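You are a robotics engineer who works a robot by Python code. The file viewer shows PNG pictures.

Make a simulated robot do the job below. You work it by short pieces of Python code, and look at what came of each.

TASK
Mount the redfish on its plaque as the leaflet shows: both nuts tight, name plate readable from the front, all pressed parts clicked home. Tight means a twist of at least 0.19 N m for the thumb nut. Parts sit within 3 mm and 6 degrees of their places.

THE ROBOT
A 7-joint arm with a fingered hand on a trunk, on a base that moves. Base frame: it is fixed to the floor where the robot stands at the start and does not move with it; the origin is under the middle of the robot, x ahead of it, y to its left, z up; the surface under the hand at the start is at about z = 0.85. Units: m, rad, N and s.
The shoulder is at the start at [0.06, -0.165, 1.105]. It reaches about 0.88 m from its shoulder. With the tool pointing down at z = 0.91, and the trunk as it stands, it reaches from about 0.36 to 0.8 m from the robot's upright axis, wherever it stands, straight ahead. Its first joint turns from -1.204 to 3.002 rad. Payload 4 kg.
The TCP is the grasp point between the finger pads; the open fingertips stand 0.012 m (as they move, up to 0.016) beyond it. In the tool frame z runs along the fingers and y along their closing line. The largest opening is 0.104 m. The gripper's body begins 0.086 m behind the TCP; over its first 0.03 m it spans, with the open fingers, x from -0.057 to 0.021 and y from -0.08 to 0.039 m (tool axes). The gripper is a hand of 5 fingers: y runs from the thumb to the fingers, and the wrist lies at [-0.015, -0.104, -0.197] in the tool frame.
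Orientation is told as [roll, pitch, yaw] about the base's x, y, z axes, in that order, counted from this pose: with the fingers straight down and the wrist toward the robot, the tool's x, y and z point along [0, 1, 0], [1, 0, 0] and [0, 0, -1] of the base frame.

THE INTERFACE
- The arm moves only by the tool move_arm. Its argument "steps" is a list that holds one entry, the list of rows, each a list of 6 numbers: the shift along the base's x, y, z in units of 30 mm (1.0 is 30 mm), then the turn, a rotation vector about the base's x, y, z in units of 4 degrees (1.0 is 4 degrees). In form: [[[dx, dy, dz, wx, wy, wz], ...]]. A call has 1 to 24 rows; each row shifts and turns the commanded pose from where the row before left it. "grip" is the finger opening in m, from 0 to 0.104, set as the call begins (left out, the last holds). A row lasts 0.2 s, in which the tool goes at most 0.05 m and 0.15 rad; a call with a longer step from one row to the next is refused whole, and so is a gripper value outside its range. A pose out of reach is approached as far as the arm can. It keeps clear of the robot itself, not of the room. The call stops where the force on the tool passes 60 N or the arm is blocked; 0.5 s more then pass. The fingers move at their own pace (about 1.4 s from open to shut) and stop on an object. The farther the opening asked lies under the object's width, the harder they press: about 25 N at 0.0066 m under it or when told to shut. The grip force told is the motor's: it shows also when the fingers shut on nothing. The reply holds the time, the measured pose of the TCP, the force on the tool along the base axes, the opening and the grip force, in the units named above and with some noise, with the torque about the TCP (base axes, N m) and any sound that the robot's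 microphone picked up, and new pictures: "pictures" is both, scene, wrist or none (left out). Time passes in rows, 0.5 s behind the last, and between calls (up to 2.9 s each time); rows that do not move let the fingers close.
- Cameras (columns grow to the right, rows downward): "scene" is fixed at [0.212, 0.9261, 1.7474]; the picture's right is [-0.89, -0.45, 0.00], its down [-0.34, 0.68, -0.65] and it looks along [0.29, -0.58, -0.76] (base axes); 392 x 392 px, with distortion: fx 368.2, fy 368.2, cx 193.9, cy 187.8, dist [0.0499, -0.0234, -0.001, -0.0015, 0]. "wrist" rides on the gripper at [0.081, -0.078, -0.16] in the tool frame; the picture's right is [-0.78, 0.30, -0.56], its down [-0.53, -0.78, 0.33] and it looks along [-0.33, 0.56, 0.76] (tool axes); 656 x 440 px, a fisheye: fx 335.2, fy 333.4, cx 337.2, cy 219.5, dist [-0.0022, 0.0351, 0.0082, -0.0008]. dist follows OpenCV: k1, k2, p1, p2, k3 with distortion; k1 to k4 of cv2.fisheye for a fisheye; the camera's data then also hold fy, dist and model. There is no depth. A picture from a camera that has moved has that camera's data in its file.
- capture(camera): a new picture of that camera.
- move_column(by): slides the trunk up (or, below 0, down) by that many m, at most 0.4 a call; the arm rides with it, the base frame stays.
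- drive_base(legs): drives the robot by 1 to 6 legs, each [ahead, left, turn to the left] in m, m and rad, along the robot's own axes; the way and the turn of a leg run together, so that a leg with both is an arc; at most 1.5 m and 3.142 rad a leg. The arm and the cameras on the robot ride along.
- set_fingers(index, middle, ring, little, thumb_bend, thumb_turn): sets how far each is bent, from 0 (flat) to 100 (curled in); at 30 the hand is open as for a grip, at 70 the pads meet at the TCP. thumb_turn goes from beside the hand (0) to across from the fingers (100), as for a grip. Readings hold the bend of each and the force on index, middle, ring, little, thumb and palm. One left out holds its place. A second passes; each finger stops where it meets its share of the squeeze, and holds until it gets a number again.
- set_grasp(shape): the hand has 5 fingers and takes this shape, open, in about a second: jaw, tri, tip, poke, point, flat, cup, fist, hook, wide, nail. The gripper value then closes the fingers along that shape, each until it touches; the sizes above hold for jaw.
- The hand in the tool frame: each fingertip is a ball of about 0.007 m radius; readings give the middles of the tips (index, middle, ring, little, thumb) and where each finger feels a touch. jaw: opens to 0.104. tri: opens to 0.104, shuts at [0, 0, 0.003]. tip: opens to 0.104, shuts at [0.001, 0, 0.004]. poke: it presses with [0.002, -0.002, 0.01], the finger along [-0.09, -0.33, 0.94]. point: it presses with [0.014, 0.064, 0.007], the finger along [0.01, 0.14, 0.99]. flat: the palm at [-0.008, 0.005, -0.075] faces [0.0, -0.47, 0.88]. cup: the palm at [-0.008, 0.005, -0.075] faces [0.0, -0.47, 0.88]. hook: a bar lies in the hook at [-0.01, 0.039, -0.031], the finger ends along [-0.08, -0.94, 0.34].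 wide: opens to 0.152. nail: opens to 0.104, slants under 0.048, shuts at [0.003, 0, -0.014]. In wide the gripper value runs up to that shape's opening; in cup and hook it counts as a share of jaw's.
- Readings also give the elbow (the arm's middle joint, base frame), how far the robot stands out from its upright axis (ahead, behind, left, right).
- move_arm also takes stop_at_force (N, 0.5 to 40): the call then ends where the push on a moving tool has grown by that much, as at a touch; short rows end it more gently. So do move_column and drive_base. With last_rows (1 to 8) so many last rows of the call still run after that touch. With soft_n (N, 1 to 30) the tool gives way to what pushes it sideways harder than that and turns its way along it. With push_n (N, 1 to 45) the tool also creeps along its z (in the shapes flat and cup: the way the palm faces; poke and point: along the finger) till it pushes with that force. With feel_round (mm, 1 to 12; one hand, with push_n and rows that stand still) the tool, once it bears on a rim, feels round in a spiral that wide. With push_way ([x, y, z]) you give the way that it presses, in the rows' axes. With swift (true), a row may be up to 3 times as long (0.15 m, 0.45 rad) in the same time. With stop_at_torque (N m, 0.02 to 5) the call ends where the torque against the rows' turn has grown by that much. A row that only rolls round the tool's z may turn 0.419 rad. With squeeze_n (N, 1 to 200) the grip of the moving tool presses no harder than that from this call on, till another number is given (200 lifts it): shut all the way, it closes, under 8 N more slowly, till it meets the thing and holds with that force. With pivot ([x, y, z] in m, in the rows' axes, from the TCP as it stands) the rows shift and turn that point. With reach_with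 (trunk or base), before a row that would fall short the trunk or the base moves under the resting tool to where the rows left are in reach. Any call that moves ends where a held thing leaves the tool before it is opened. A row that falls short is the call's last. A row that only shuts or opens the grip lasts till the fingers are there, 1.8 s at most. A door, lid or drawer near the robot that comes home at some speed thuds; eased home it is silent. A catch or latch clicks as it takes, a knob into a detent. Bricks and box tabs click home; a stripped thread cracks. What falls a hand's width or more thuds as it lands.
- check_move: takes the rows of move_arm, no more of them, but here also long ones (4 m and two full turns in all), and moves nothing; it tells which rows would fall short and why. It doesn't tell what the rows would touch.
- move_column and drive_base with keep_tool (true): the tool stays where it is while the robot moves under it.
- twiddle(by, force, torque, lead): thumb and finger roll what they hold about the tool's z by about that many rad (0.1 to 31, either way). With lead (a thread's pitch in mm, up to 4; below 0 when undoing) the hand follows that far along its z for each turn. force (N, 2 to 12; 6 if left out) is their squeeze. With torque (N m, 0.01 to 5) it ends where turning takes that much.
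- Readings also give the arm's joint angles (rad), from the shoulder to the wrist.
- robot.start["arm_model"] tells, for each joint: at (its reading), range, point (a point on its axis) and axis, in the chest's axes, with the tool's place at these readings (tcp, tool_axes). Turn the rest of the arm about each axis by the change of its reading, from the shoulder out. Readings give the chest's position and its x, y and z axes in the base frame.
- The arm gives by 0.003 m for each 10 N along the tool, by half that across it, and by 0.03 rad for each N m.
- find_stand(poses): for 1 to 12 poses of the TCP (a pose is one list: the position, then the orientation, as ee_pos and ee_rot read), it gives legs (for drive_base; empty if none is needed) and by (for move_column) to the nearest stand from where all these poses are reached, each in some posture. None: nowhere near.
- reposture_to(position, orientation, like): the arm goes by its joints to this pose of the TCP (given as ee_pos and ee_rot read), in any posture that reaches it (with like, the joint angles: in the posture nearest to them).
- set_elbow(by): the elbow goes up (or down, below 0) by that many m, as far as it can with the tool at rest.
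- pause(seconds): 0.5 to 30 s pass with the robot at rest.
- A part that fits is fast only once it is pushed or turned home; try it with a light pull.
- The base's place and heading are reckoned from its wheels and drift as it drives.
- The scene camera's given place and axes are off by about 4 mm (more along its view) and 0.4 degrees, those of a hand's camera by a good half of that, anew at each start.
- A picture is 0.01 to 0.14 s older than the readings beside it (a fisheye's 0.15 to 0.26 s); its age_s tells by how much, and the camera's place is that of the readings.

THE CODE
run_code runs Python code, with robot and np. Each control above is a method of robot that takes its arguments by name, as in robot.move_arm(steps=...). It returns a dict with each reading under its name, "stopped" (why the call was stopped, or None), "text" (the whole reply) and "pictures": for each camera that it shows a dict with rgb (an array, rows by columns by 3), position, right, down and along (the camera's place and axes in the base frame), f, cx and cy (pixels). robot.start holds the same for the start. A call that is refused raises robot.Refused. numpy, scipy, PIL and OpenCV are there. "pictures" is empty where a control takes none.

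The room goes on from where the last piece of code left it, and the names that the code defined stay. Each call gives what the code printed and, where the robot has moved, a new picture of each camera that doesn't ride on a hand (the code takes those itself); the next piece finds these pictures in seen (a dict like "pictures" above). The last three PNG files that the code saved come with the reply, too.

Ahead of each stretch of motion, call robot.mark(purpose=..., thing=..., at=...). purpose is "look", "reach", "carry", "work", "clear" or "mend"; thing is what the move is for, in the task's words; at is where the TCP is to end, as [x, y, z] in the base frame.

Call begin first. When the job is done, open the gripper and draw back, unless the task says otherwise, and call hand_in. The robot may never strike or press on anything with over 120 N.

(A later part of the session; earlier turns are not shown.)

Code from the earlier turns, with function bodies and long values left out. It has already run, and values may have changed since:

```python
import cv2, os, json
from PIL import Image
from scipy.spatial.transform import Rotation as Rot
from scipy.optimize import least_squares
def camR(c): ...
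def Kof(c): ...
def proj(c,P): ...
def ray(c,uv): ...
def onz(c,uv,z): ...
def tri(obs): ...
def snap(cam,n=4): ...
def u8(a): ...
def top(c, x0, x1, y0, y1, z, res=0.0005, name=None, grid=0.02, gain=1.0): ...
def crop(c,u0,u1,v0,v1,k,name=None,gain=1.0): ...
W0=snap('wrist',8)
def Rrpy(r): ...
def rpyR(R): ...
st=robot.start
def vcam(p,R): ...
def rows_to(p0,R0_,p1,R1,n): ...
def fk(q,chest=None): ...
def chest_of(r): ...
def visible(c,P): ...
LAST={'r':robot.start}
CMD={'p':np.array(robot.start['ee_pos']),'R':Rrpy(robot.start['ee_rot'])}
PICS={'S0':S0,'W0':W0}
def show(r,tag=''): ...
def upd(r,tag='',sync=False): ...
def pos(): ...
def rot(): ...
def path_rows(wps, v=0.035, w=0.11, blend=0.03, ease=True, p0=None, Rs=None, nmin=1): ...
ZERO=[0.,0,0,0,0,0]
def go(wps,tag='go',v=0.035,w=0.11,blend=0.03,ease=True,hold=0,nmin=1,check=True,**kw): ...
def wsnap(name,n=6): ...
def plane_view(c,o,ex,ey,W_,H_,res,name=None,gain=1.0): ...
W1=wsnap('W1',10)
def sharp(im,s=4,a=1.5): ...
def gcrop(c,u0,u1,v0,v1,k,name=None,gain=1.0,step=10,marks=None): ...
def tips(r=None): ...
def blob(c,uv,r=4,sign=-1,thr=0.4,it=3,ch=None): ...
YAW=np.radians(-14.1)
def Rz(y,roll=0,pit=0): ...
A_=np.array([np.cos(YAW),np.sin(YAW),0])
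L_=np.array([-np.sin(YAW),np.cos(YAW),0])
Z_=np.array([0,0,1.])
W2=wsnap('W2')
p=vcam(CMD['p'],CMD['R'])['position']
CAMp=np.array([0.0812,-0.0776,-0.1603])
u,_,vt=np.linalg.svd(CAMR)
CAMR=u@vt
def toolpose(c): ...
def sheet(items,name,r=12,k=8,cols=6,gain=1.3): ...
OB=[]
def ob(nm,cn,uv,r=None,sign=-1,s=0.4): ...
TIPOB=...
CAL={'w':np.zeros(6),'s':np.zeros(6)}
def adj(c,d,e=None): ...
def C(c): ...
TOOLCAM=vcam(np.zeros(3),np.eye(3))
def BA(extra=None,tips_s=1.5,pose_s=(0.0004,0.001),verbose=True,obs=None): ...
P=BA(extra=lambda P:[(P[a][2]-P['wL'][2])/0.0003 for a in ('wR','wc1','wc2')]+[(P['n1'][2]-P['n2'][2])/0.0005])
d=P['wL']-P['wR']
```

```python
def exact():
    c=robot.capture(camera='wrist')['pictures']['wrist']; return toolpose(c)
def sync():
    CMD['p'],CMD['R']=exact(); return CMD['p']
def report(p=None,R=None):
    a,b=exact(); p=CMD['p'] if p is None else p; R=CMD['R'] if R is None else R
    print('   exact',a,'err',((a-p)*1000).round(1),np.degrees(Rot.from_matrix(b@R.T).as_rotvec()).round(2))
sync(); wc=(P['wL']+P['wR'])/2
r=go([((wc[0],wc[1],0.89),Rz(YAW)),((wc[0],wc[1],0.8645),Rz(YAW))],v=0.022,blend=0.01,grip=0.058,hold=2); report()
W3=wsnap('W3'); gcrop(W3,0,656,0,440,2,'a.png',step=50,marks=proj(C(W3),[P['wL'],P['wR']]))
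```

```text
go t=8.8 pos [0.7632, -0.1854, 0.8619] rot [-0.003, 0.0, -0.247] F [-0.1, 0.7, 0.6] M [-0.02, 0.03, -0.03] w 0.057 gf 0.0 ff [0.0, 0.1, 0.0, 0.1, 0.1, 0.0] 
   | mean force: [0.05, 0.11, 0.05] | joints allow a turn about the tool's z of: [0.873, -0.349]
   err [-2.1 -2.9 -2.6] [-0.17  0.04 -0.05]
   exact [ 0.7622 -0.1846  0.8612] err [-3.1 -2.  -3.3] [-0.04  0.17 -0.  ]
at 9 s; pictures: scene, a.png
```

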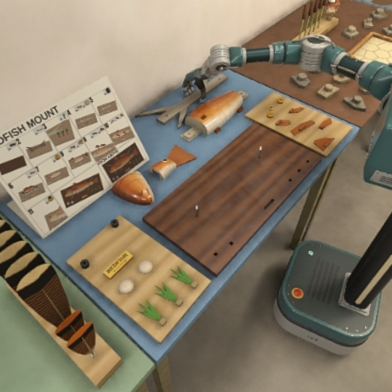

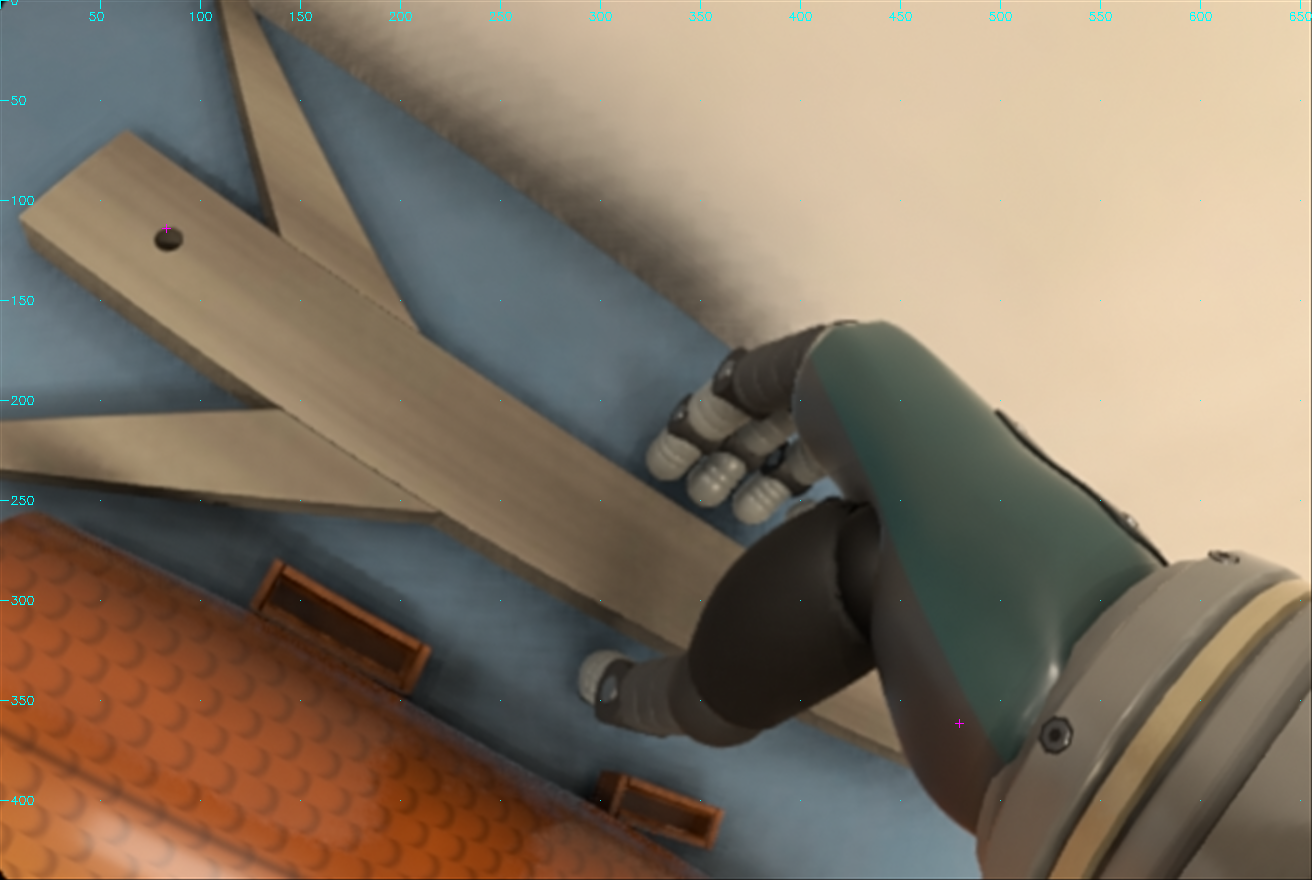

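```python
PSIG={'W1':(0.002,0.004),'W2':(0.003,0.004)}
import inspect
def BA(extra=None,tips_s=1.5,pose_s=(0.0004,0.001),verbose=True,obs=None,only=None,setcal=True):
    obs=obs or OB
    names=sorted({o[0] for o in obs}); cams=sorted({o[1] for o in obs if PICS[o[1]]['model']=='fisheye'})
    X0=[]
    for n in names:
        oo=[(C(o[1]),o[2]) for o in obs if o[0]==n]
        X0.append(tri(oo)[0] if len(oo)>1 else onz(oo[0][0],oo[0][1],0.88))
        if not 0.8<X0[-1][2]<1.2: X0[-1]=onz(oo[0][0],oo[0][1],0.88)
    x0=np.r_[CAL['w'],CAL['s'],np.zeros(6*len(cams)),np.ravel(X0)]; nc=12+6*len(cams)
    sg=np.array([np.repeat(PSIG.get(cn,pose_s),3) for cn in cams])
    def cam(x,cn):
        if cn in cams: i=12+6*cams.index(cn); return adj(PICS[cn],x[:6],x[i:i+6])
        return adj(PICS[cn],x[6:12])
    allc=sorted({o[1] for o in obs})
    def f(x,det=False):
        P=dict(zip(names,x[nc:].reshape(-1,3))); r=[]; D=[]
        for cn in allc:
            oo=[o for o in obs if o[1]==cn]; e=proj(cam(x,cn),np.array([P[o[0]] for o in oo]))-np.array([o[2] for o in oo])
            r+=list((e/np.array([o[3] for o in oo])[:,None]).ravel())
            if det: D+=[(o[0],cn,k.round(1).tolist()) for o,k in zip(oo,e)]
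        tc=adj(TOOLCAM,x[:6]); e=proj(tc,np.array([t[0] for t in TIPOB]))-np.array([t[1] for t in TIPOB]); r+=list(e.ravel()/tips_s); D.append(('tips',e.round(1).tolist()))
        r+=list(x[:3]/0.0018)+list(x[3:6]/0.0035)+list(x[6:9]/np.array([0.004,0.004,0.007]))+list(x[9:12]/0.006)
        r+=list((x[12:nc].reshape(-1,6)/sg).ravel())
        r+=[(P[n][2]-0.88)/0.3 for n in names]
        if extra: r+=list(extra(P))
        return (P,D) if det else np.array(r)
    s=least_squares(f,x0,x_scale=0.001,loss='soft_l1',f_scale=2); P,D=f(s.x,True)
    cov=np.linalg.pinv(s.jac.T@s.jac); sd=np.sqrt(np.diag(cov))
    if setcal: CAL['w']=s.x[:6]; CAL['s']=s.x[6:12]
    if verbose:
        print('wrist mm/mrad',(s.x[:6]*1e3).round(1),'sd',(sd[:6]*1e3).round(1)); print('scene',(s.x[6:12]*1e3).round(1),'sd',(sd[6:12]*1e3).round(1)); print('cost',round(s.cost,1),len(s.fun)-len(s.x))
        for i,cn in enumerate(cams): print('  ',cn,(s.x[12+6*i:18+6*i]*1e3).round(1))
        print([d for d in D if d[0]=='tips' or np.abs(d[2]).max()>0.8])
        for i,n in enumerate(names):
            if only is None or n in only: print(n,P[n],(sd[nc+3*i:nc+3*i+3]*1e3).round(1))
    return P
ob('wL','W3',(84.3,119));ob('wc1','W3',(9,107.5),s=0.8);ob('wc2','W3',(63,64.5),s=0.8)
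ob('k1','W3',(139.5,203.5),s=0.8);ob('k1','W2',(148,246.5),s=0.8);ob('k2','W3',(210,165),s=0.8);ob('k2','W2',(196.5,215.5),s=0.8)
sheet([o[:3] for o in OB[-7:]],'a.png',cols=7)
EX=lambda P:[(P[a][2]-P['wL'][2])/0.0003 for a in ('wR','wc1','wc2')]+[(P['n1'][2]-P['n2'][2])/0.0005]
P=BA(extra=EX); d=P['wL']-P['wR']; print(np.linalg.norm(d),np.degrees(np.arctan2(-d[0],d[1])))
print(LAST['r']['fingertips'],LAST['r']['chest position'],LAST['r']['chest axes'],fk(LAST['r']['joint angles'],chest_of(LAST['r']))[0])
gcrop(W3,280,420,195,380,7,'b.png',marks=proj(adj(TOOLCAM,CAL['w']),np.array(LAST['r']['fingertips'])))
```

```text
wrist mm/mrad [ 2.6  0.2 -0.  -2.5  1.  -0.1] sd [0.8 0.7 1.7 2.  2.5 2.7]
scene [ 0.   1.8 -2.4 -4.9  1.4  0.2] sd [3.4 3.6 5.  2.7 2.7 4.2]
cost 5.7 58
   W0 [-0.1 -0.1 -0.1 -0.2  0.3 -0.2]
   W1 [ 0.6  0.  -0.2  1.5 -0.3 -0.2]
   W2 [-1.3 -1.3 -1.2 -0.4  0.5  0. ]
   W3 [ 0.1  0.1  0.1  0.1 -0.2  0.1]
[('tips', [[0.5, 0.8], [0.2, -1.1], [0.2, 0.2]])]
bL [0.6824 0.0241 0.8594] [1.8 1.3 2.8]
k1 [ 0.7706 -0.0738  0.8611] [2.8 1.2 7.1]
k2 [ 0.8058 -0.1017  0.8617] [3.3 1.2 5.6]
lf [0.746  0.1954 0.8542] [1.9 1.5 2.7]
n1 [ 0.4516 -0.1947  0.8739] [1.2 2.5 5.1]
n2 [ 0.4449 -0.2965  0.8739] [1.2 3.8 5.1]
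peg [0.6814 0.3562 0.8859] [2.3 2.5 3.7]
sR [0.4114 0.04   0.9204] [1.2 1.3 3.3]
sp1 [0.6913 0.479  0.8757] [2.2 2.5 3. ]
spot [0.6854 0.1939 0.8756] [1.6 1.4 2.3]
tw [0.7347 0.0102 0.8606] [1.4 1.3 2.5]
wL [ 0.8033 -0.0266  0.8619] [1.5 1.2 2.1]
wR [ 0.7236 -0.34    0.8619] [1.7 2.7 2.1]
wc1 [0.793  0.0142 0.8619] [1.5 1.3 2.1]
wc2 [0.832  0.0045 0.8618] [1.7 1.3 2.1]
0.3233853254626972 -14.27668617011474
[[0.0062, 0.036, 0.0037], [-0.0106, 0.0355, 0.0036], [-0.0275, 0.0372, 0.0003], [-0.0408, 0.0347, -0.0092], [0.0003, -0.0369, 0.0029]] [0.0034, -0.0022, 1.1031] [[1.0, 0.0, -0.0035], [0.0, 1.0, 0.0024], [0.0035, -0.0024, 1.0]] [ 0.7609 -0.1833  0.8628]
at 9 s; pictures: a.png, b.png
```

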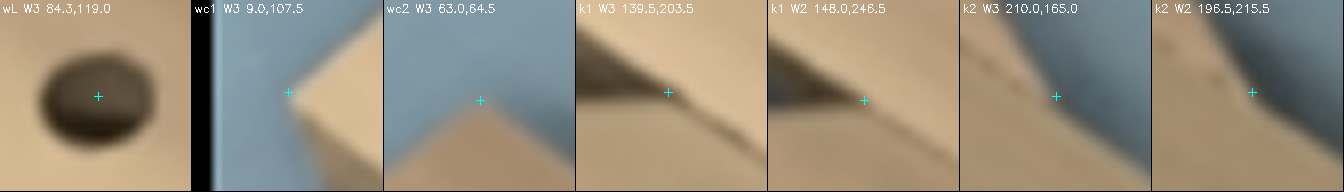

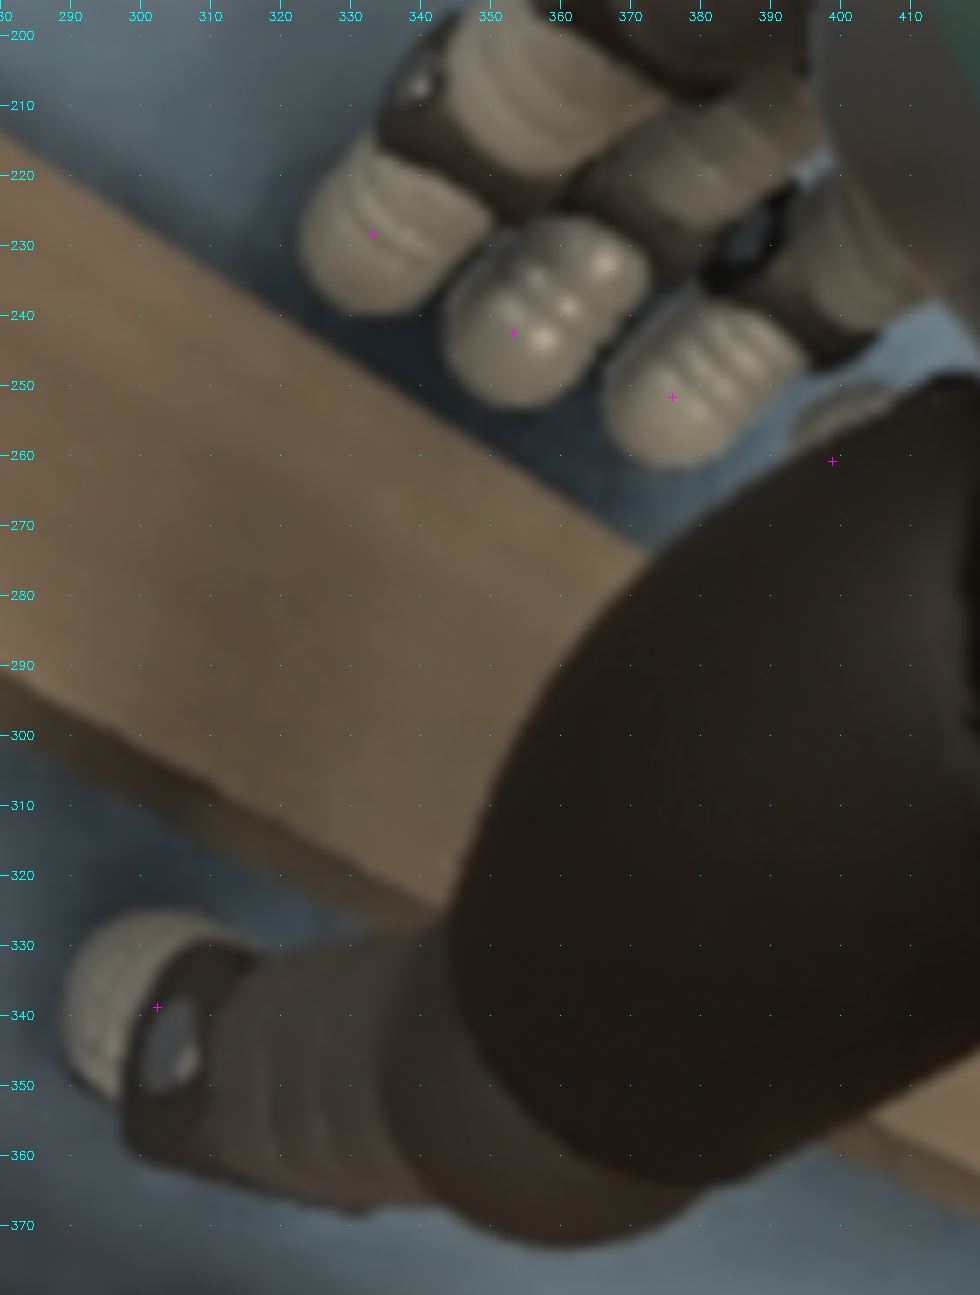

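```python
def grip(g,tag='grip',n=1,**kw):
    r=robot.move_arm(steps=[[ZERO]*n],grip=g,**kw); return upd(r,tag,sync=bool(r['stopped']))
r=grip(0.0,squeeze_n=20); report(); print(r['fingertips'])
W4=wsnap('W4'); gcrop(W4,0,656,0,440,2,'a.png',step=50,marks=proj(C(W4),[P['wL'],P['wR']]))
sR=P['sR']; sL=sR+0.322*L_; sc=(sR+sL)/2; print(sL,onz(C('S0'),(196.2,205.8),sR[2]))
def T(a,l,z): return a*A_+l*L_+z*Z_
def al(p): p=np.asarray(p); return np.stack([p@A_,p@L_,p[...,2]],-1)
print(al(sc))
for da,dl,z in [(0.05,-0.02,0.96),(0.06,-0.04,0.97),(0.08,-0.04,0.97),(0.05,-0.04,1.0),(0.04,-0.02,0.99),(0.1,-0.08,0.98)]:
    p=sc+da*A_+dl*L_; p[2]=z; print(da,dl,z,proj(vcam(p,Rz(YAW)),[sL,sR]).round(0).tolist())
```

```text
grip t=10.5 pos [0.7634, -0.1853, 0.8621] rot [-0.003, 0.0, -0.245] F [-0.3, 0.3, -0.3] M [0.01, -0.04, 0.04] w 0.0353 gf 20.3 ff [9.4, 5.1, 2.7, 0.0, 17.1, 0.0] 
   | mean force: [-0.18, -0.02, 0.27] | touch: [[0.006, 0.0196, 0.0041], [-0.0114, 0.0192, 0.0036], [-0.0286, 0.018, -0.0003], -, [0.0011, -0.0208, 0.0023]] | joints allow a turn about the tool's z of: [0.873, -0.349]
   exact [ 0.7624 -0.1844  0.8614] err [-2.9 -1.9 -3.1] [-0.03  0.14  0.06]
[[0.005, 0.0234, 0.0049], [-0.011, 0.0234, 0.0039], [-0.0278, 0.023, -0.0003], [-0.0432, 0.0415, -0.0132], [0.0003, -0.0257, 0.0041]]
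[0.4899 0.3523 0.9204] [0.4896 0.3523 0.9204]
[0.3893 0.3    0.9204]
0.05 -0.02 0.96 [[15.0, 205.0], [420.0, 415.0]]
0.06 -0.04 0.97 [[-14.0, 206.0], [393.0, 421.0]]
0.08 -0.04 0.97 [[-36.0, 233.0], [386.0, 444.0]]
0.05 -0.04 1.0 [[10.0, 211.0], [372.0, 406.0]]
0.04 -0.02 0.99 [[37.0, 210.0], [398.0, 402.0]]
0.1 -0.08 0.98 [[-96.0, 228.0], [333.0, 456.0]]
at 11 s; pictures: scene, a.png
```

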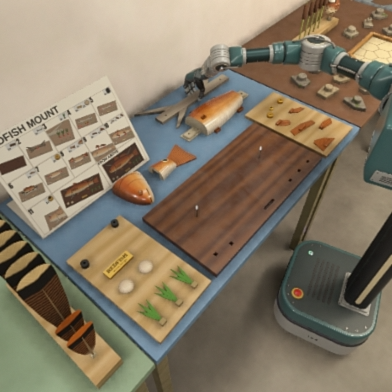

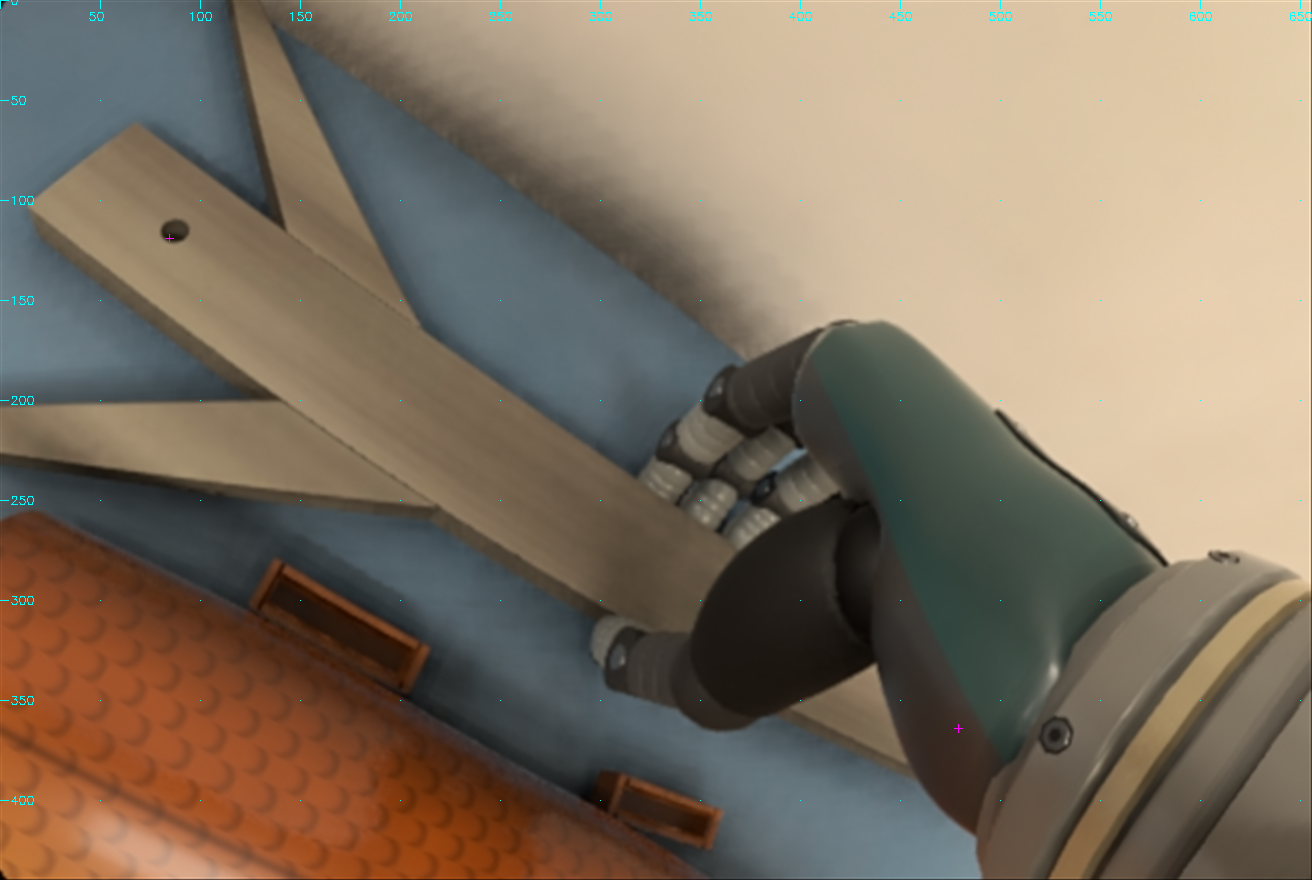

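```python
p0=sync().copy(); q=al(p0)
robot.mark(purpose='carry',thing='driftwood',at=[sc[0],sc[1],0.88])
r=go([(p0+[0,0,0.03],None),(T(q[0]-0.015,q[1],0.965),None),(T(0.6,0.12,0.985),None),(T(0.445,0.29,0.972),Rz(YAW))],v=0.04,blend=0.04,hold=2); report(); print(r['joint angles'])
W5=wsnap('W5'); gcrop(W5,0,656,0,440,2,'a.png',step=50,marks=proj(C(W5),[sL,sR]))
S1=PICS['S1']=snap('scene',8); gcrop(S1,130,330,90,290,5,'b.png');
```

```text
go t=14.9 pos [0.5055, 0.1691, 0.9699] rot [0.007, 0.0, -0.245] F [-1.5, 0.2, -2.0] M [-0.03, 0.0, 0.0] w 0.0343 gf 20.2 ff [9.6, 5.4, 3.0, 0.0, 18.2, 0.0] 
   | mean force: [-0.11, 0.39, -1.33] | touch: [[0.0051, 0.0189, 0.0044], [-0.0106, 0.0195, 0.004], [-0.0275, 0.0172, -0.0002], -, [0.0005, -0.0203, 0.0031]] | joints allow a turn about the tool's z of: [1.222, -1.396]
   err [ 3.3 -3.8 -2.1] [ 0.39 -0.1   0.06]
   exact [0.5044 0.1695 0.9706] err [ 2.1 -3.3 -1.4] [ 0.37 -0.03 -0.04]
[1.731, -0.01, -1.552, 1.616, -2.039, 1.756, -1.328]
at 15 s; pictures: scene, a.png, b.png
```

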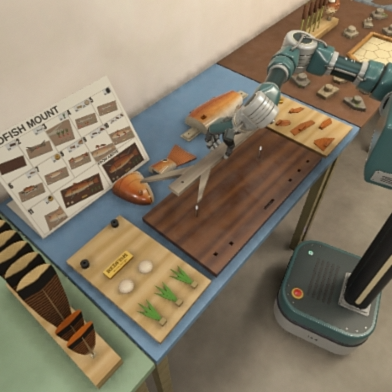

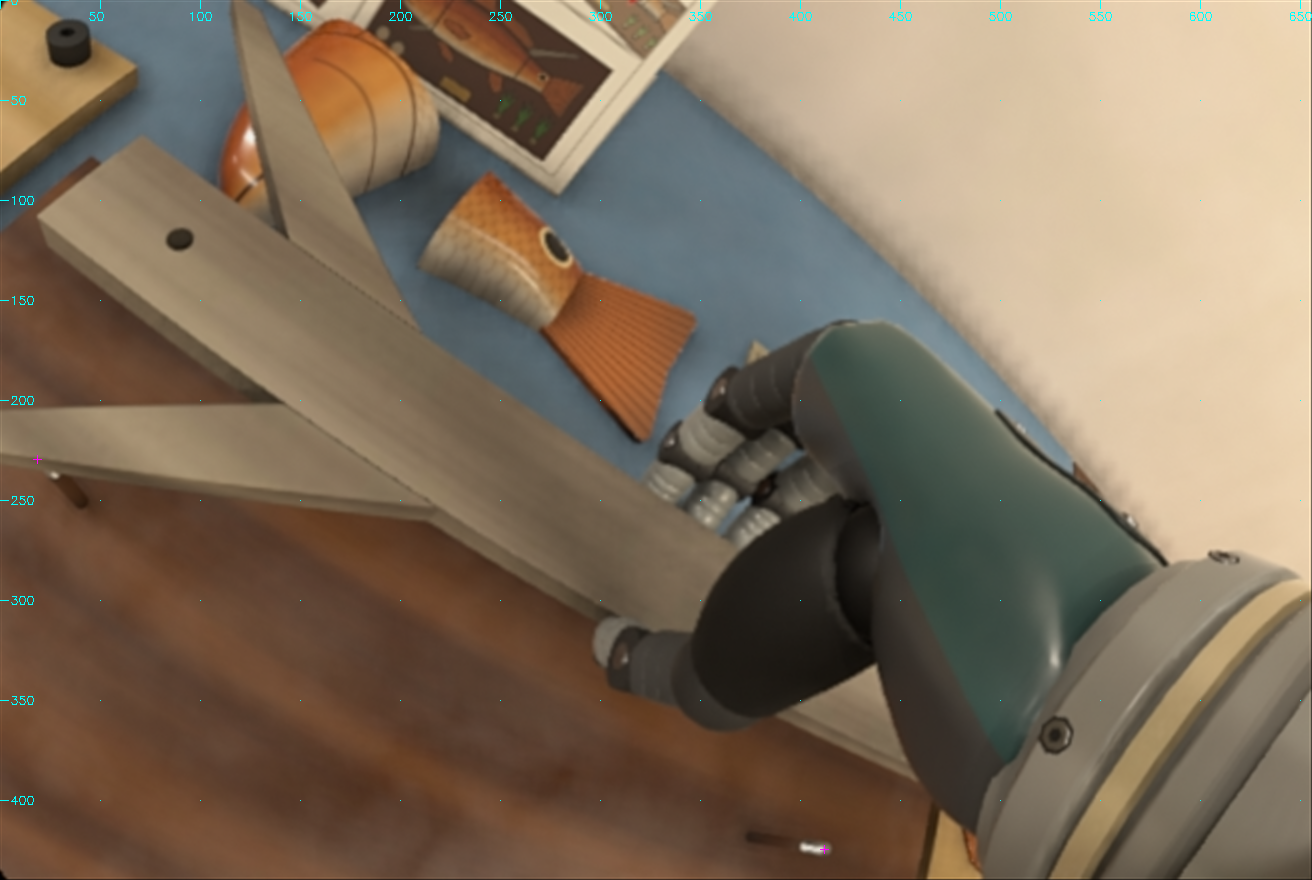

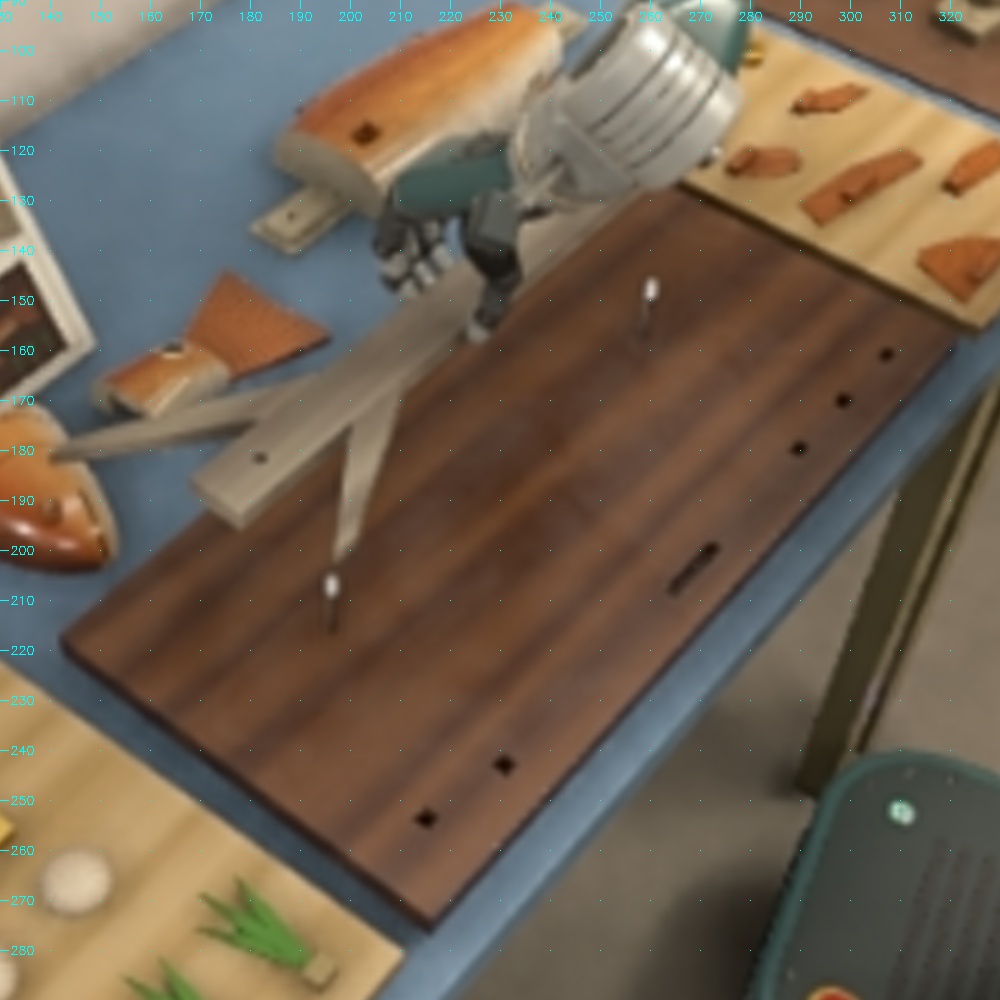

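```python
im=np.hstack([gcrop(W5,15,55,225,265,14,step=5,gain=1.8),gcrop(W5,365,425,400,440,14,step=5,gain=1.8)]); Image.fromarray(im).save('a.png')
sheet([('wL','W5',(89.5,119.5)),('wc1','W5',(19,108)),('wc2','W5',(71,68)),('k1','W5',(143,201.5)),('k2','W5',(210,165.5)),('k3','W5',(144,119)),('k4','W5',(216,251)),
('wL','W3',(84.3,119)),('wc1','W3',(9,107.5)),('wc2','W3',(63,64.5)),('k1','W3',(139.5,203.5)),('k2','W3',(210,165)),('k3','W3',(139.5,117)),('k4','W3',(219,256)),
('sp1','W5',(33.5,16.5)),('lf','W5',(279,97.5)),('spot','W5',(278,123)),('wL','S1',(182,181.5)),('wc1','S1',(177.5,193.5)),('wc2','S1',(168,186.5)),('tw','S1',(198,203))],'b.png',cols=7)
```

```text
at 15 s; pictures: a.png, b.png
```

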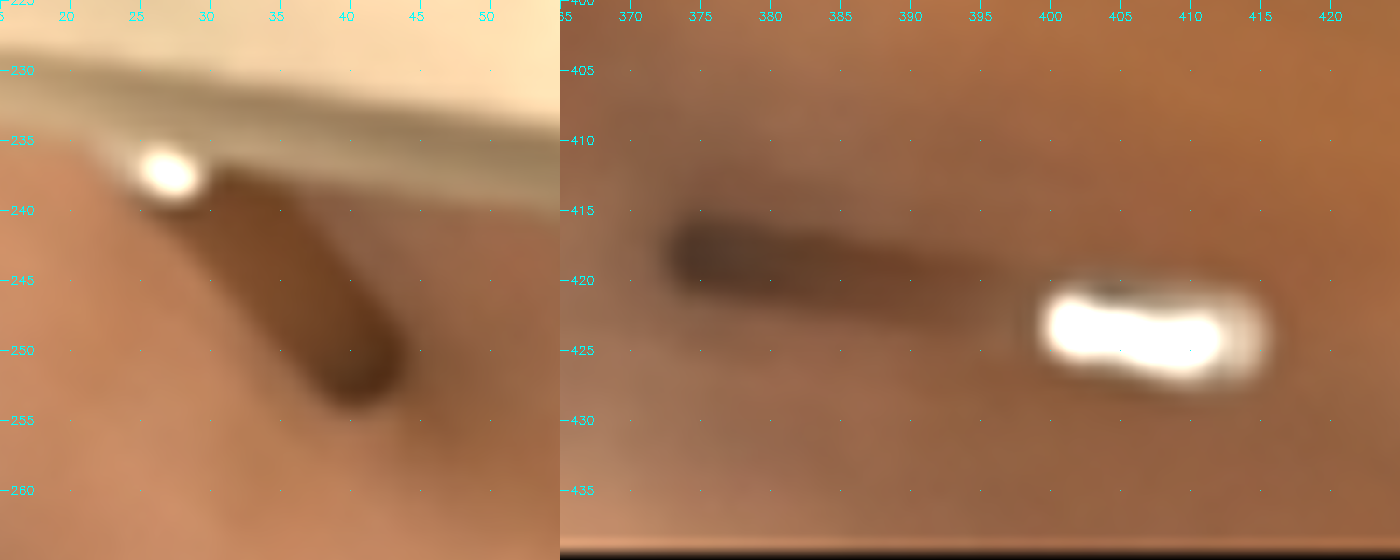

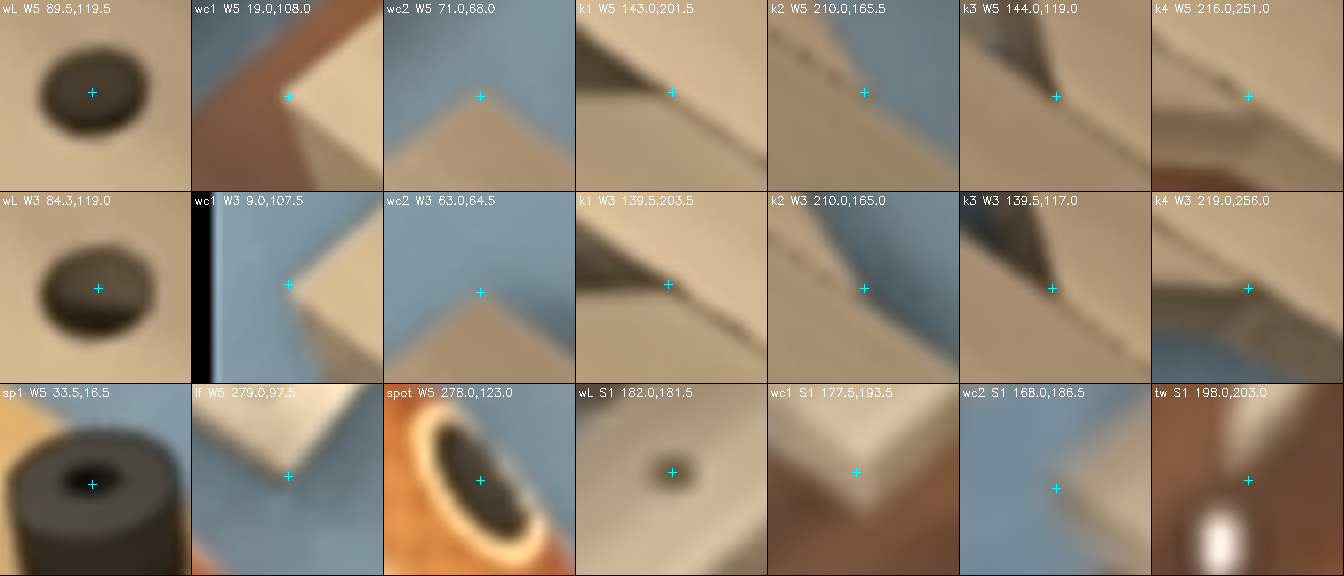

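```python
ob('sR','W5',(413,424.2));ob('sRb','W5',(375,418.2));ob('sRb','W0',(66.3,324.4));ob('sRb','S0',(258.4,157.2),s=0.6)
ob('sLb','W5',(40.4,250.7));ob('sLb','S0',(196.4,216.1),s=0.5);ob('sL','S0',(196.2,205.8))
ob('sp1','W5',(33.3,16));ob('lf','W5',(278.7,97),s=0.8);ob('spot','W5',(278,123))
ob('k3','W3',(139.7,117.2));ob('k4','W3',(220,256));ob('wc1','W3',(9.2,107.8))
EX=lambda P:[(P[a][2]-P['wL'][2])/0.0003 for a in ('wR','wc1','wc2','k1','k2','k3','k4')]+[(P['n1'][2]-P['n2'][2])/0.0005]+list((P['sR']-P['sRb'])[:2]/0.0002)+list((P['sL']-P['sLb'])[:2]/0.0002)+[(P['sL'][2]-P['sR'][2])/0.0002,(P['sLb'][2]-P['sRb'][2])/0.0002,(np.linalg.norm(P['sL']-P['sR'])-np.linalg.norm(P['wL']-P['wR']))/0.0002,(P['wL'][2]-0.862)/0.001]
P=BA(extra=EX)
for a,b in (('wL','wR'),('sL','sR')): d=P[a]-P[b]; print(np.linalg.norm(d),np.degrees(np.arctan2(-d[0],d[1])))
def edge_pts(c,Pa,Pb,n=15,sr=4,pol=0,ch=(1/3,1/3,1/3),minc=2.0):
    g=cv2.GaussianBlur(c['rgb'].astype(np.float32),(0,0),0.5); out=[]
    for t in np.linspace(0,1,n):
        X=Pa+(Pb-Pa)*t; uv=proj(c,X); tg=proj(c,X+(Pb-Pa)*1e-3)-uv; tg/=np.linalg.norm(tg); nr=np.array([-tg[1],tg[0]])
        if not(3<uv[0]<c['rgb'].shape[1]-4 and 3<uv[1]<c['rgb'].shape[0]-4): continue
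        s=np.arange(-sr,sr+.01,0.1); pts=uv+s[:,None,None]*nr+np.array([-1.5,-.5,.5,1.5])[None,:,None]*tg
        v=cv2.remap(g,pts[...,0].astype(np.float32),pts[...,1].astype(np.float32),cv2.INTER_CUBIC).mean(1)
        dv=cv2.GaussianBlur(np.gradient(v,0.1,axis=0),(1,0),0,sigmaY=4)
        m=np.linalg.norm(dv,axis=1)/1.7 if pol==0 else pol*(dv@np.array(ch))
        k=np.argmax(m)
        if m[k]>minc and 2<k<len(s)-3: out.append(uv+s[k]*nr)
    return np.array(out)
# driftwood model as it lay (W3)
c3=C('W3'); zt=P['wL'][2]
M={k:onz(c3,o[2],zt) for o in OB for k in [o[0]] if o[1]=='W3'}
dl=(P['wL']-P['wR']); dl/=np.linalg.norm(dl)
def efit(c,Pa,Pb,**k):
    e=edge_pts(c,Pa,Pb,**k); X=onz(c,e,Pa[2]); q=al(X); co=np.polyfit(q[:,1],q[:,0],1); return co,np.std(q[:,0]-np.polyval(co,q[:,1])),len(e)
print({k:al(v) for k,v in M.items()})
for nm,a,b in (('far1',M['wc2']-0.003*dl,M['k3']+0.004*dl),('far2',M['k2']-0.004*dl,M['k2']-0.095*dl),('near1',M['wc1']-0.003*dl,M['k1']+0.006*dl),('near2',M['k4']-0.004*dl,M['k4']-0.05*dl),('near3',M['k4']-0.135*dl,M['k4']-0.185*dl)):
    co,s,n=efit(c3,a,b,sr=2.5); print(nm,np.polyval(co,al(a)[1]),np.polyval(co,al(b)[1]),al(a)[1],al(b)[1],s,n)
```

```text
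wrist mm/mrad [ 2.6  0.4 -0.1 -1.8  0.7  1.6] sd [0.7 0.7 1.2 1.8 2.  2.1]
scene [-0.4 -0.  -0.6 -6.   1.   1.7] sd [3.  3.  4.  2.5 2.5 3.2]
cost 9.0 84
   W0 [-0.1 -0.2 -0.1 -0.3  0.5 -0. ]
   W1 [ 0.8  0.4  0.1  0.7 -1.  -1.3]
   W2 [-1.1 -1.5 -2.1  1.3 -0.  -0.4]
   W3 [ 0.1  0.2  0.1  0.2 -0.2  0.1]
   W5 [-0.   0.   0.   0.1 -0.2 -0.2]
[('tips', [[0.6, 0.8], [0.3, -1.1], [0.3, 0.1]])]
bL [0.6828 0.0243 0.8593] [1.5 1.1 2.1]
k1 [ 0.7704 -0.0736  0.8621] [0.9 0.9 0.9]
k2 [ 0.8057 -0.1014  0.8621] [1.  0.9 0.9]
k3 [ 0.8176 -0.0538  0.8621] [1.  0.9 0.9]
k4 [ 0.7581 -0.1205  0.8621] [0.9 0.9 0.9]
lf [0.7468 0.1958 0.8538] [1.4 1.1 1.8]
n1 [ 0.4517 -0.1947  0.8729] [1.  2.1 4.1]
n2 [ 0.445  -0.2965  0.8728] [1.1 3.1 4.1]
peg [0.6821 0.3567 0.8862] [1.6 1.6 2.7]
sL [0.4909 0.3511 0.9209] [1.1 1.2 1.1]
sLb [0.4909 0.351  0.8697] [1.1 1.2 1.2]
sR [0.4116 0.04   0.9209] [0.9 1.  1.1]
sRb [0.4115 0.0399 0.8697] [0.9 1.  1.2]
sp1 [0.6919 0.4787 0.8772] [1.7 1.6 1.9]
spot [0.6859 0.1943 0.8758] [1.1 1.  1.3]
tw [0.7351 0.0104 0.8605] [1.1 1.2 2. ]
wL [ 0.8034 -0.0265  0.8621] [0.9 1.  0.8]
wR [ 0.7235 -0.3375  0.8621] [1.4 1.2 0.9]
wc1 [0.7932 0.0143 0.8621] [0.9 1.1 0.9]
wc2 [0.8322 0.0046 0.862 ] [1.1 1.1 0.9]
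0.3210663344365514 -14.421264446949497
0.321047769566663 -14.30268168827105
{'wL': array([0.7856, 0.1697, 0.8621]), 'wc2': array([0.8054, 0.2063, 0.8621]), 'k1': array([0.7649, 0.116 , 0.8621]), 'k2': array([0.806 , 0.0976, 0.8621]), 'k3': array([0.8059, 0.1467, 0.8621]), 'k4': array([0.7644, 0.0676, 0.8621]), 'wc1': array([0.7657, 0.2068, 0.8621])}
far1 0.8054984377906751 0.8052657270531471 0.20331118796993589 0.15067136816239826 2.96015886983851e-05 15
far2 0.8048862706381196 0.8044047686645283 0.09357868389327632 0.002580115177909125 6.340904578528073e-05 15
near1 0.7654336693372727 0.765113091479887 0.20375527984778788 0.12201057737149743 4.9796457951068426e-05 15
near2 0.7647055246470535 0.7645537285917022 0.0635615933337864 0.017562316840304053 6.9107680366213e-05 15
near3 0.7641317212881249 0.7638261554509961 -0.06743634624547844 -0.11743555982535055 5.560507901581926e-05 14
at 15 s; pictures: none, as the robot has not moved
```

```python
def fitpose(p,R,pts=(),segs=(),prior=(0.004,0.03),iters=3,sr=(4,2.5,2),free=None,verbose=True):
    # pts: (cam,model point,uv,sigma); segs: (cam,A,B,sigma,kwargs)
    x=np.zeros(6); pr=np.repeat(prior,3) if len(prior)==2 else np.array(prior)
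    def tf(x,X): return np.asarray(X)@(Rot.from_rotvec(x[3:]).as_matrix()@R).T+p+x[:3]
    for it in range(iters):
        E=[]
        for c,A,B,s,kw in segs:
            e=edge_pts(c,tf(x,A),tf(x,B),sr=sr[min(it,len(sr)-1)],**kw)
            if len(e): E.append((c,A,B,s*np.sqrt(len(e)/2),ray(c,e)))
        def f(x):
            r=list(x/pr)
            for c,X,uv,s in pts: r+=list((proj(c,tf(x,X))-uv)/s)
            for c,A,B,s,v in E:
                n=np.cross(tf(x,A)-c['position'],tf(x,B)-c['position']); n/=np.linalg.norm(n); r+=list(v@n*c['f']/s)
            return np.array(r)
        s_=least_squares(f,x,x_scale=[1e-3]*3+[1e-2]*3,loss='soft_l1'); x=s_.x
    sd=np.sqrt(np.diag(np.linalg.inv(s_.jac.T@s_.jac)))
    if verbose:
        print('fit d',(x[:3]*1e3).round(1),np.degrees(x[3:]).round(2),'sd',(sd[:3]*1e3).round(1),np.degrees(sd[3:]).round(2),'cost %.1f'%s_.cost)
        print('   pts',[(proj(c,tf(x,X))-uv).round(1).tolist() for c,X,uv,s in pts])
        o=[]
        for c,A,B,s,v in E:
            n=np.cross(tf(x,A)-c['position'],tf(x,B)-c['position']); n/=np.linalg.norm(n); d=v@n*c['f']; o.append((len(d),round(d.mean(),1),round(d.std(),1)))
        print('   segs',o)
    return p+x[:3],Rot.from_rotvec(x[3:]).as_matrix()@R
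def Ryaw(y): return Rot.from_euler('z',y).as_matrix()
Rw=Ryaw(np.radians(-14.40)); pw=M['wL']-0.1605*Rw[:,1]
Mw={k:Rw.T@(v-pw) for k,v in M.items()}; print(Mw)
tp3,tR3=toolpose(W3); tp5,tR5=toolpose(W5)
p_=tR5@tR3.T@(pw-tp3)+tp5; R_=tR5@tR3.T@Rw
c5=C('W5'); cs=C('S1'); hw=0.0201
pts=[(c5,Mw[k],np.array(uv),0.5) for k,uv in dict(wL=(89.7,119.4),wc1=(18.7,108),wc2=(71,67.5),k1=(142.7,201.3),k2=(210.3,165.7),k3=(143.7,118.7),k4=(217,251)).items()]+[(cs,Mw['wL'],np.array((182,181.5)),0.3)]
segs=[(c5,np.array([s*hw,a,0]),np.array([s*hw,b,0]),0.3,{}) for s,a,b in ((1,0.19,0.142),(1,0.083,0.01),(-1,0.192,0.113),(-1,0.053,0.012),(-1,-0.077,-0.125))]
pw5,Rw5=fitpose(p_,R_,pts,segs)
print(pw5,np.degrees(Rot.from_matrix(Rw5).as_euler('xyz')))
INH=(tR5.T@(pw5-tp5),tR5.T@Rw5)
def hand_for(p,R,inh=None):
    ip,iR=inh or INH; Rt_=R@iR.T; return p-Rt_@ip,Rt_
sL,sR=P['sL'],P['sR']; sc=(sL+sR)/2; d=sL-sR; YAW=np.arctan2(-d[0],d[1]); A_=Ryaw(YAW)[:,0]; L_=Ryaw(YAW)[:,1]
pt,Rt_=hand_for(sc+[0,0,0.012],Ryaw(YAW)); print(pt,rpyR(Rt_))
```

```text
{'wL': array([0.    , 0.1605, 0.    ]), 'wc2': array([0.0197, 0.1972, 0.    ]), 'k1': array([-0.0204,  0.1067,  0.    ]), 'k2': array([0.0208, 0.0885, 0.    ]), 'k3': array([0.0204, 0.1376, 0.    ]), 'k4': array([-0.0206,  0.0583,  0.    ]), 'wc1': array([-0.02  ,  0.1975,  0.    ])}
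fit d [ 0.6  0.5 -2.7] [-1.21  0.34 -1.55] sd [0.5 0.2 1.1] [0.27 0.52 0.13] cost 12.9
   pts [[0.3, 0.2], [0.1, -0.0], [-0.1, 0.0], [-1.7, -0.2], [0.2, -0.2], [-0.4, -0.1], [0.9, 2.5], [-0.7, 0.6]]
   segs [(15, np.float64(0.1), np.float64(0.1)), (15, np.float64(-0.1), np.float64(0.1)), (15, np.float64(-0.0), np.float64(0.1)), (15, np.float64(0.0), np.float64(0.1)), (15, np.float64(0.0), np.float64(0.1))]
[0.5061 0.1723 0.9687] [ -0.8124  -0.0783 -15.9898]
[0.4497 0.1927 0.9347] [ 0.0206  0.0021 -0.2173]
at 15 s; pictures: none, as the robot has not moved
```

```python
pt,Rt_=hand_for(sc+[0,0,0.012+0.008],Ryaw(YAW)); sync()
r=go([(pt+[0,0,0.008]+0.008*A_,Rt_),(pt,Rt_)],v=0.02,blend=0.01,hold=2); report()
W6=wsnap('W6'); gcrop(W6,0,656,0,440,2,'a.png',step=50,marks=proj(C(W6),[sL,sR,P['sLb'],P['sRb']]))
S2=PICS['S2']=snap('scene',8); gcrop(S2,160,300,110,240,7,'b.png')
def held(c,inh=None):
    ip,iR=inh or INH; tp,tR=toolpose(c); return tp+tR@ip,tR@iR
def wood_fit(c):
    cc=C(c); p_,R_=held(c)
    pts=[(cc,Mw['wL'],blob(c,proj(cc,p_+R_@Mw['wL']),10,thr=0.5),0.3)]
    segs=[(cc,np.array([s*hw,a,0]),np.array([s*hw,b,0]),0.3,{}) for s,a,b in ((1,0.19,0.142),(1,0.083,0.01),(-1,0.192,0.113),(-1,0.053,0.012),(-1,-0.077,-0.125))]+[(cc,np.array([-0.016,0.1974,0]),np.array([0.016,0.1972,0]),0.4,{})]
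    return fitpose(p_,R_,pts,segs,prior=(0.0005,0.006),sr=(2.5,2,2))
p6,R6=wood_fit(W6); print(np.degrees(Rot.from_matrix(R6).as_euler('xyz')))
for s,S_ in ((1,sL),(-1,sR)): print(al(p6+R6@np.array([0,s*0.1605,-0.012])-S_)*1e3)
```

```text
go t=16.5 pos [0.4489, 0.1956, 0.9425] rot [0.02, 0.002, -0.216] F [-0.4, 0.3, -1.0] M [-0.01, 0.04, 0.05] w 0.0343 gf 19.9 ff [9.5, 5.5, 3.0, 0.0, 18.1, 0.0] 
   | mean force: [-0.09, 0.01, -0.98] | touch: [[0.0061, 0.0186, 0.0038], [-0.0112, 0.0186, 0.0035], [-0.0277, 0.0186, -0.0001], -, [0.0006, -0.0208, 0.0027]] | joints allow a turn about the tool's z of: [1.222, -1.571]
   err [-0.8  2.9 -0.2] [-0.04  0.    0.08]
   exact [0.4479 0.1959 0.9445] err [-1.7  3.3  1.8] [-0.07  0.06 -0.04]
fit d [-0.   0.   0.1] [ 0.01 -0.03  0.08] sd [0.2 0.3 0.4] [0.19 0.27 0.08] cost 3.0
   pts [[0.1, -0.6]]
   segs [(15, np.float64(0.1), np.float64(0.0)), (15, np.float64(-0.1), np.float64(0.2)), (15, np.float64(-0.1), np.float64(0.1)), (15, np.float64(-0.0), np.float64(0.1)), (15, np.float64(0.1), np.float64(0.2)), (15, np.float64(-0.1), np.float64(0.1))]
[ -0.0705   0.0179 -14.2656]
[-2.6227  2.764   9.7146]
[-2.4149  2.8121 10.093 ]
at 17 s; pictures: scene, a.png, b.png
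```

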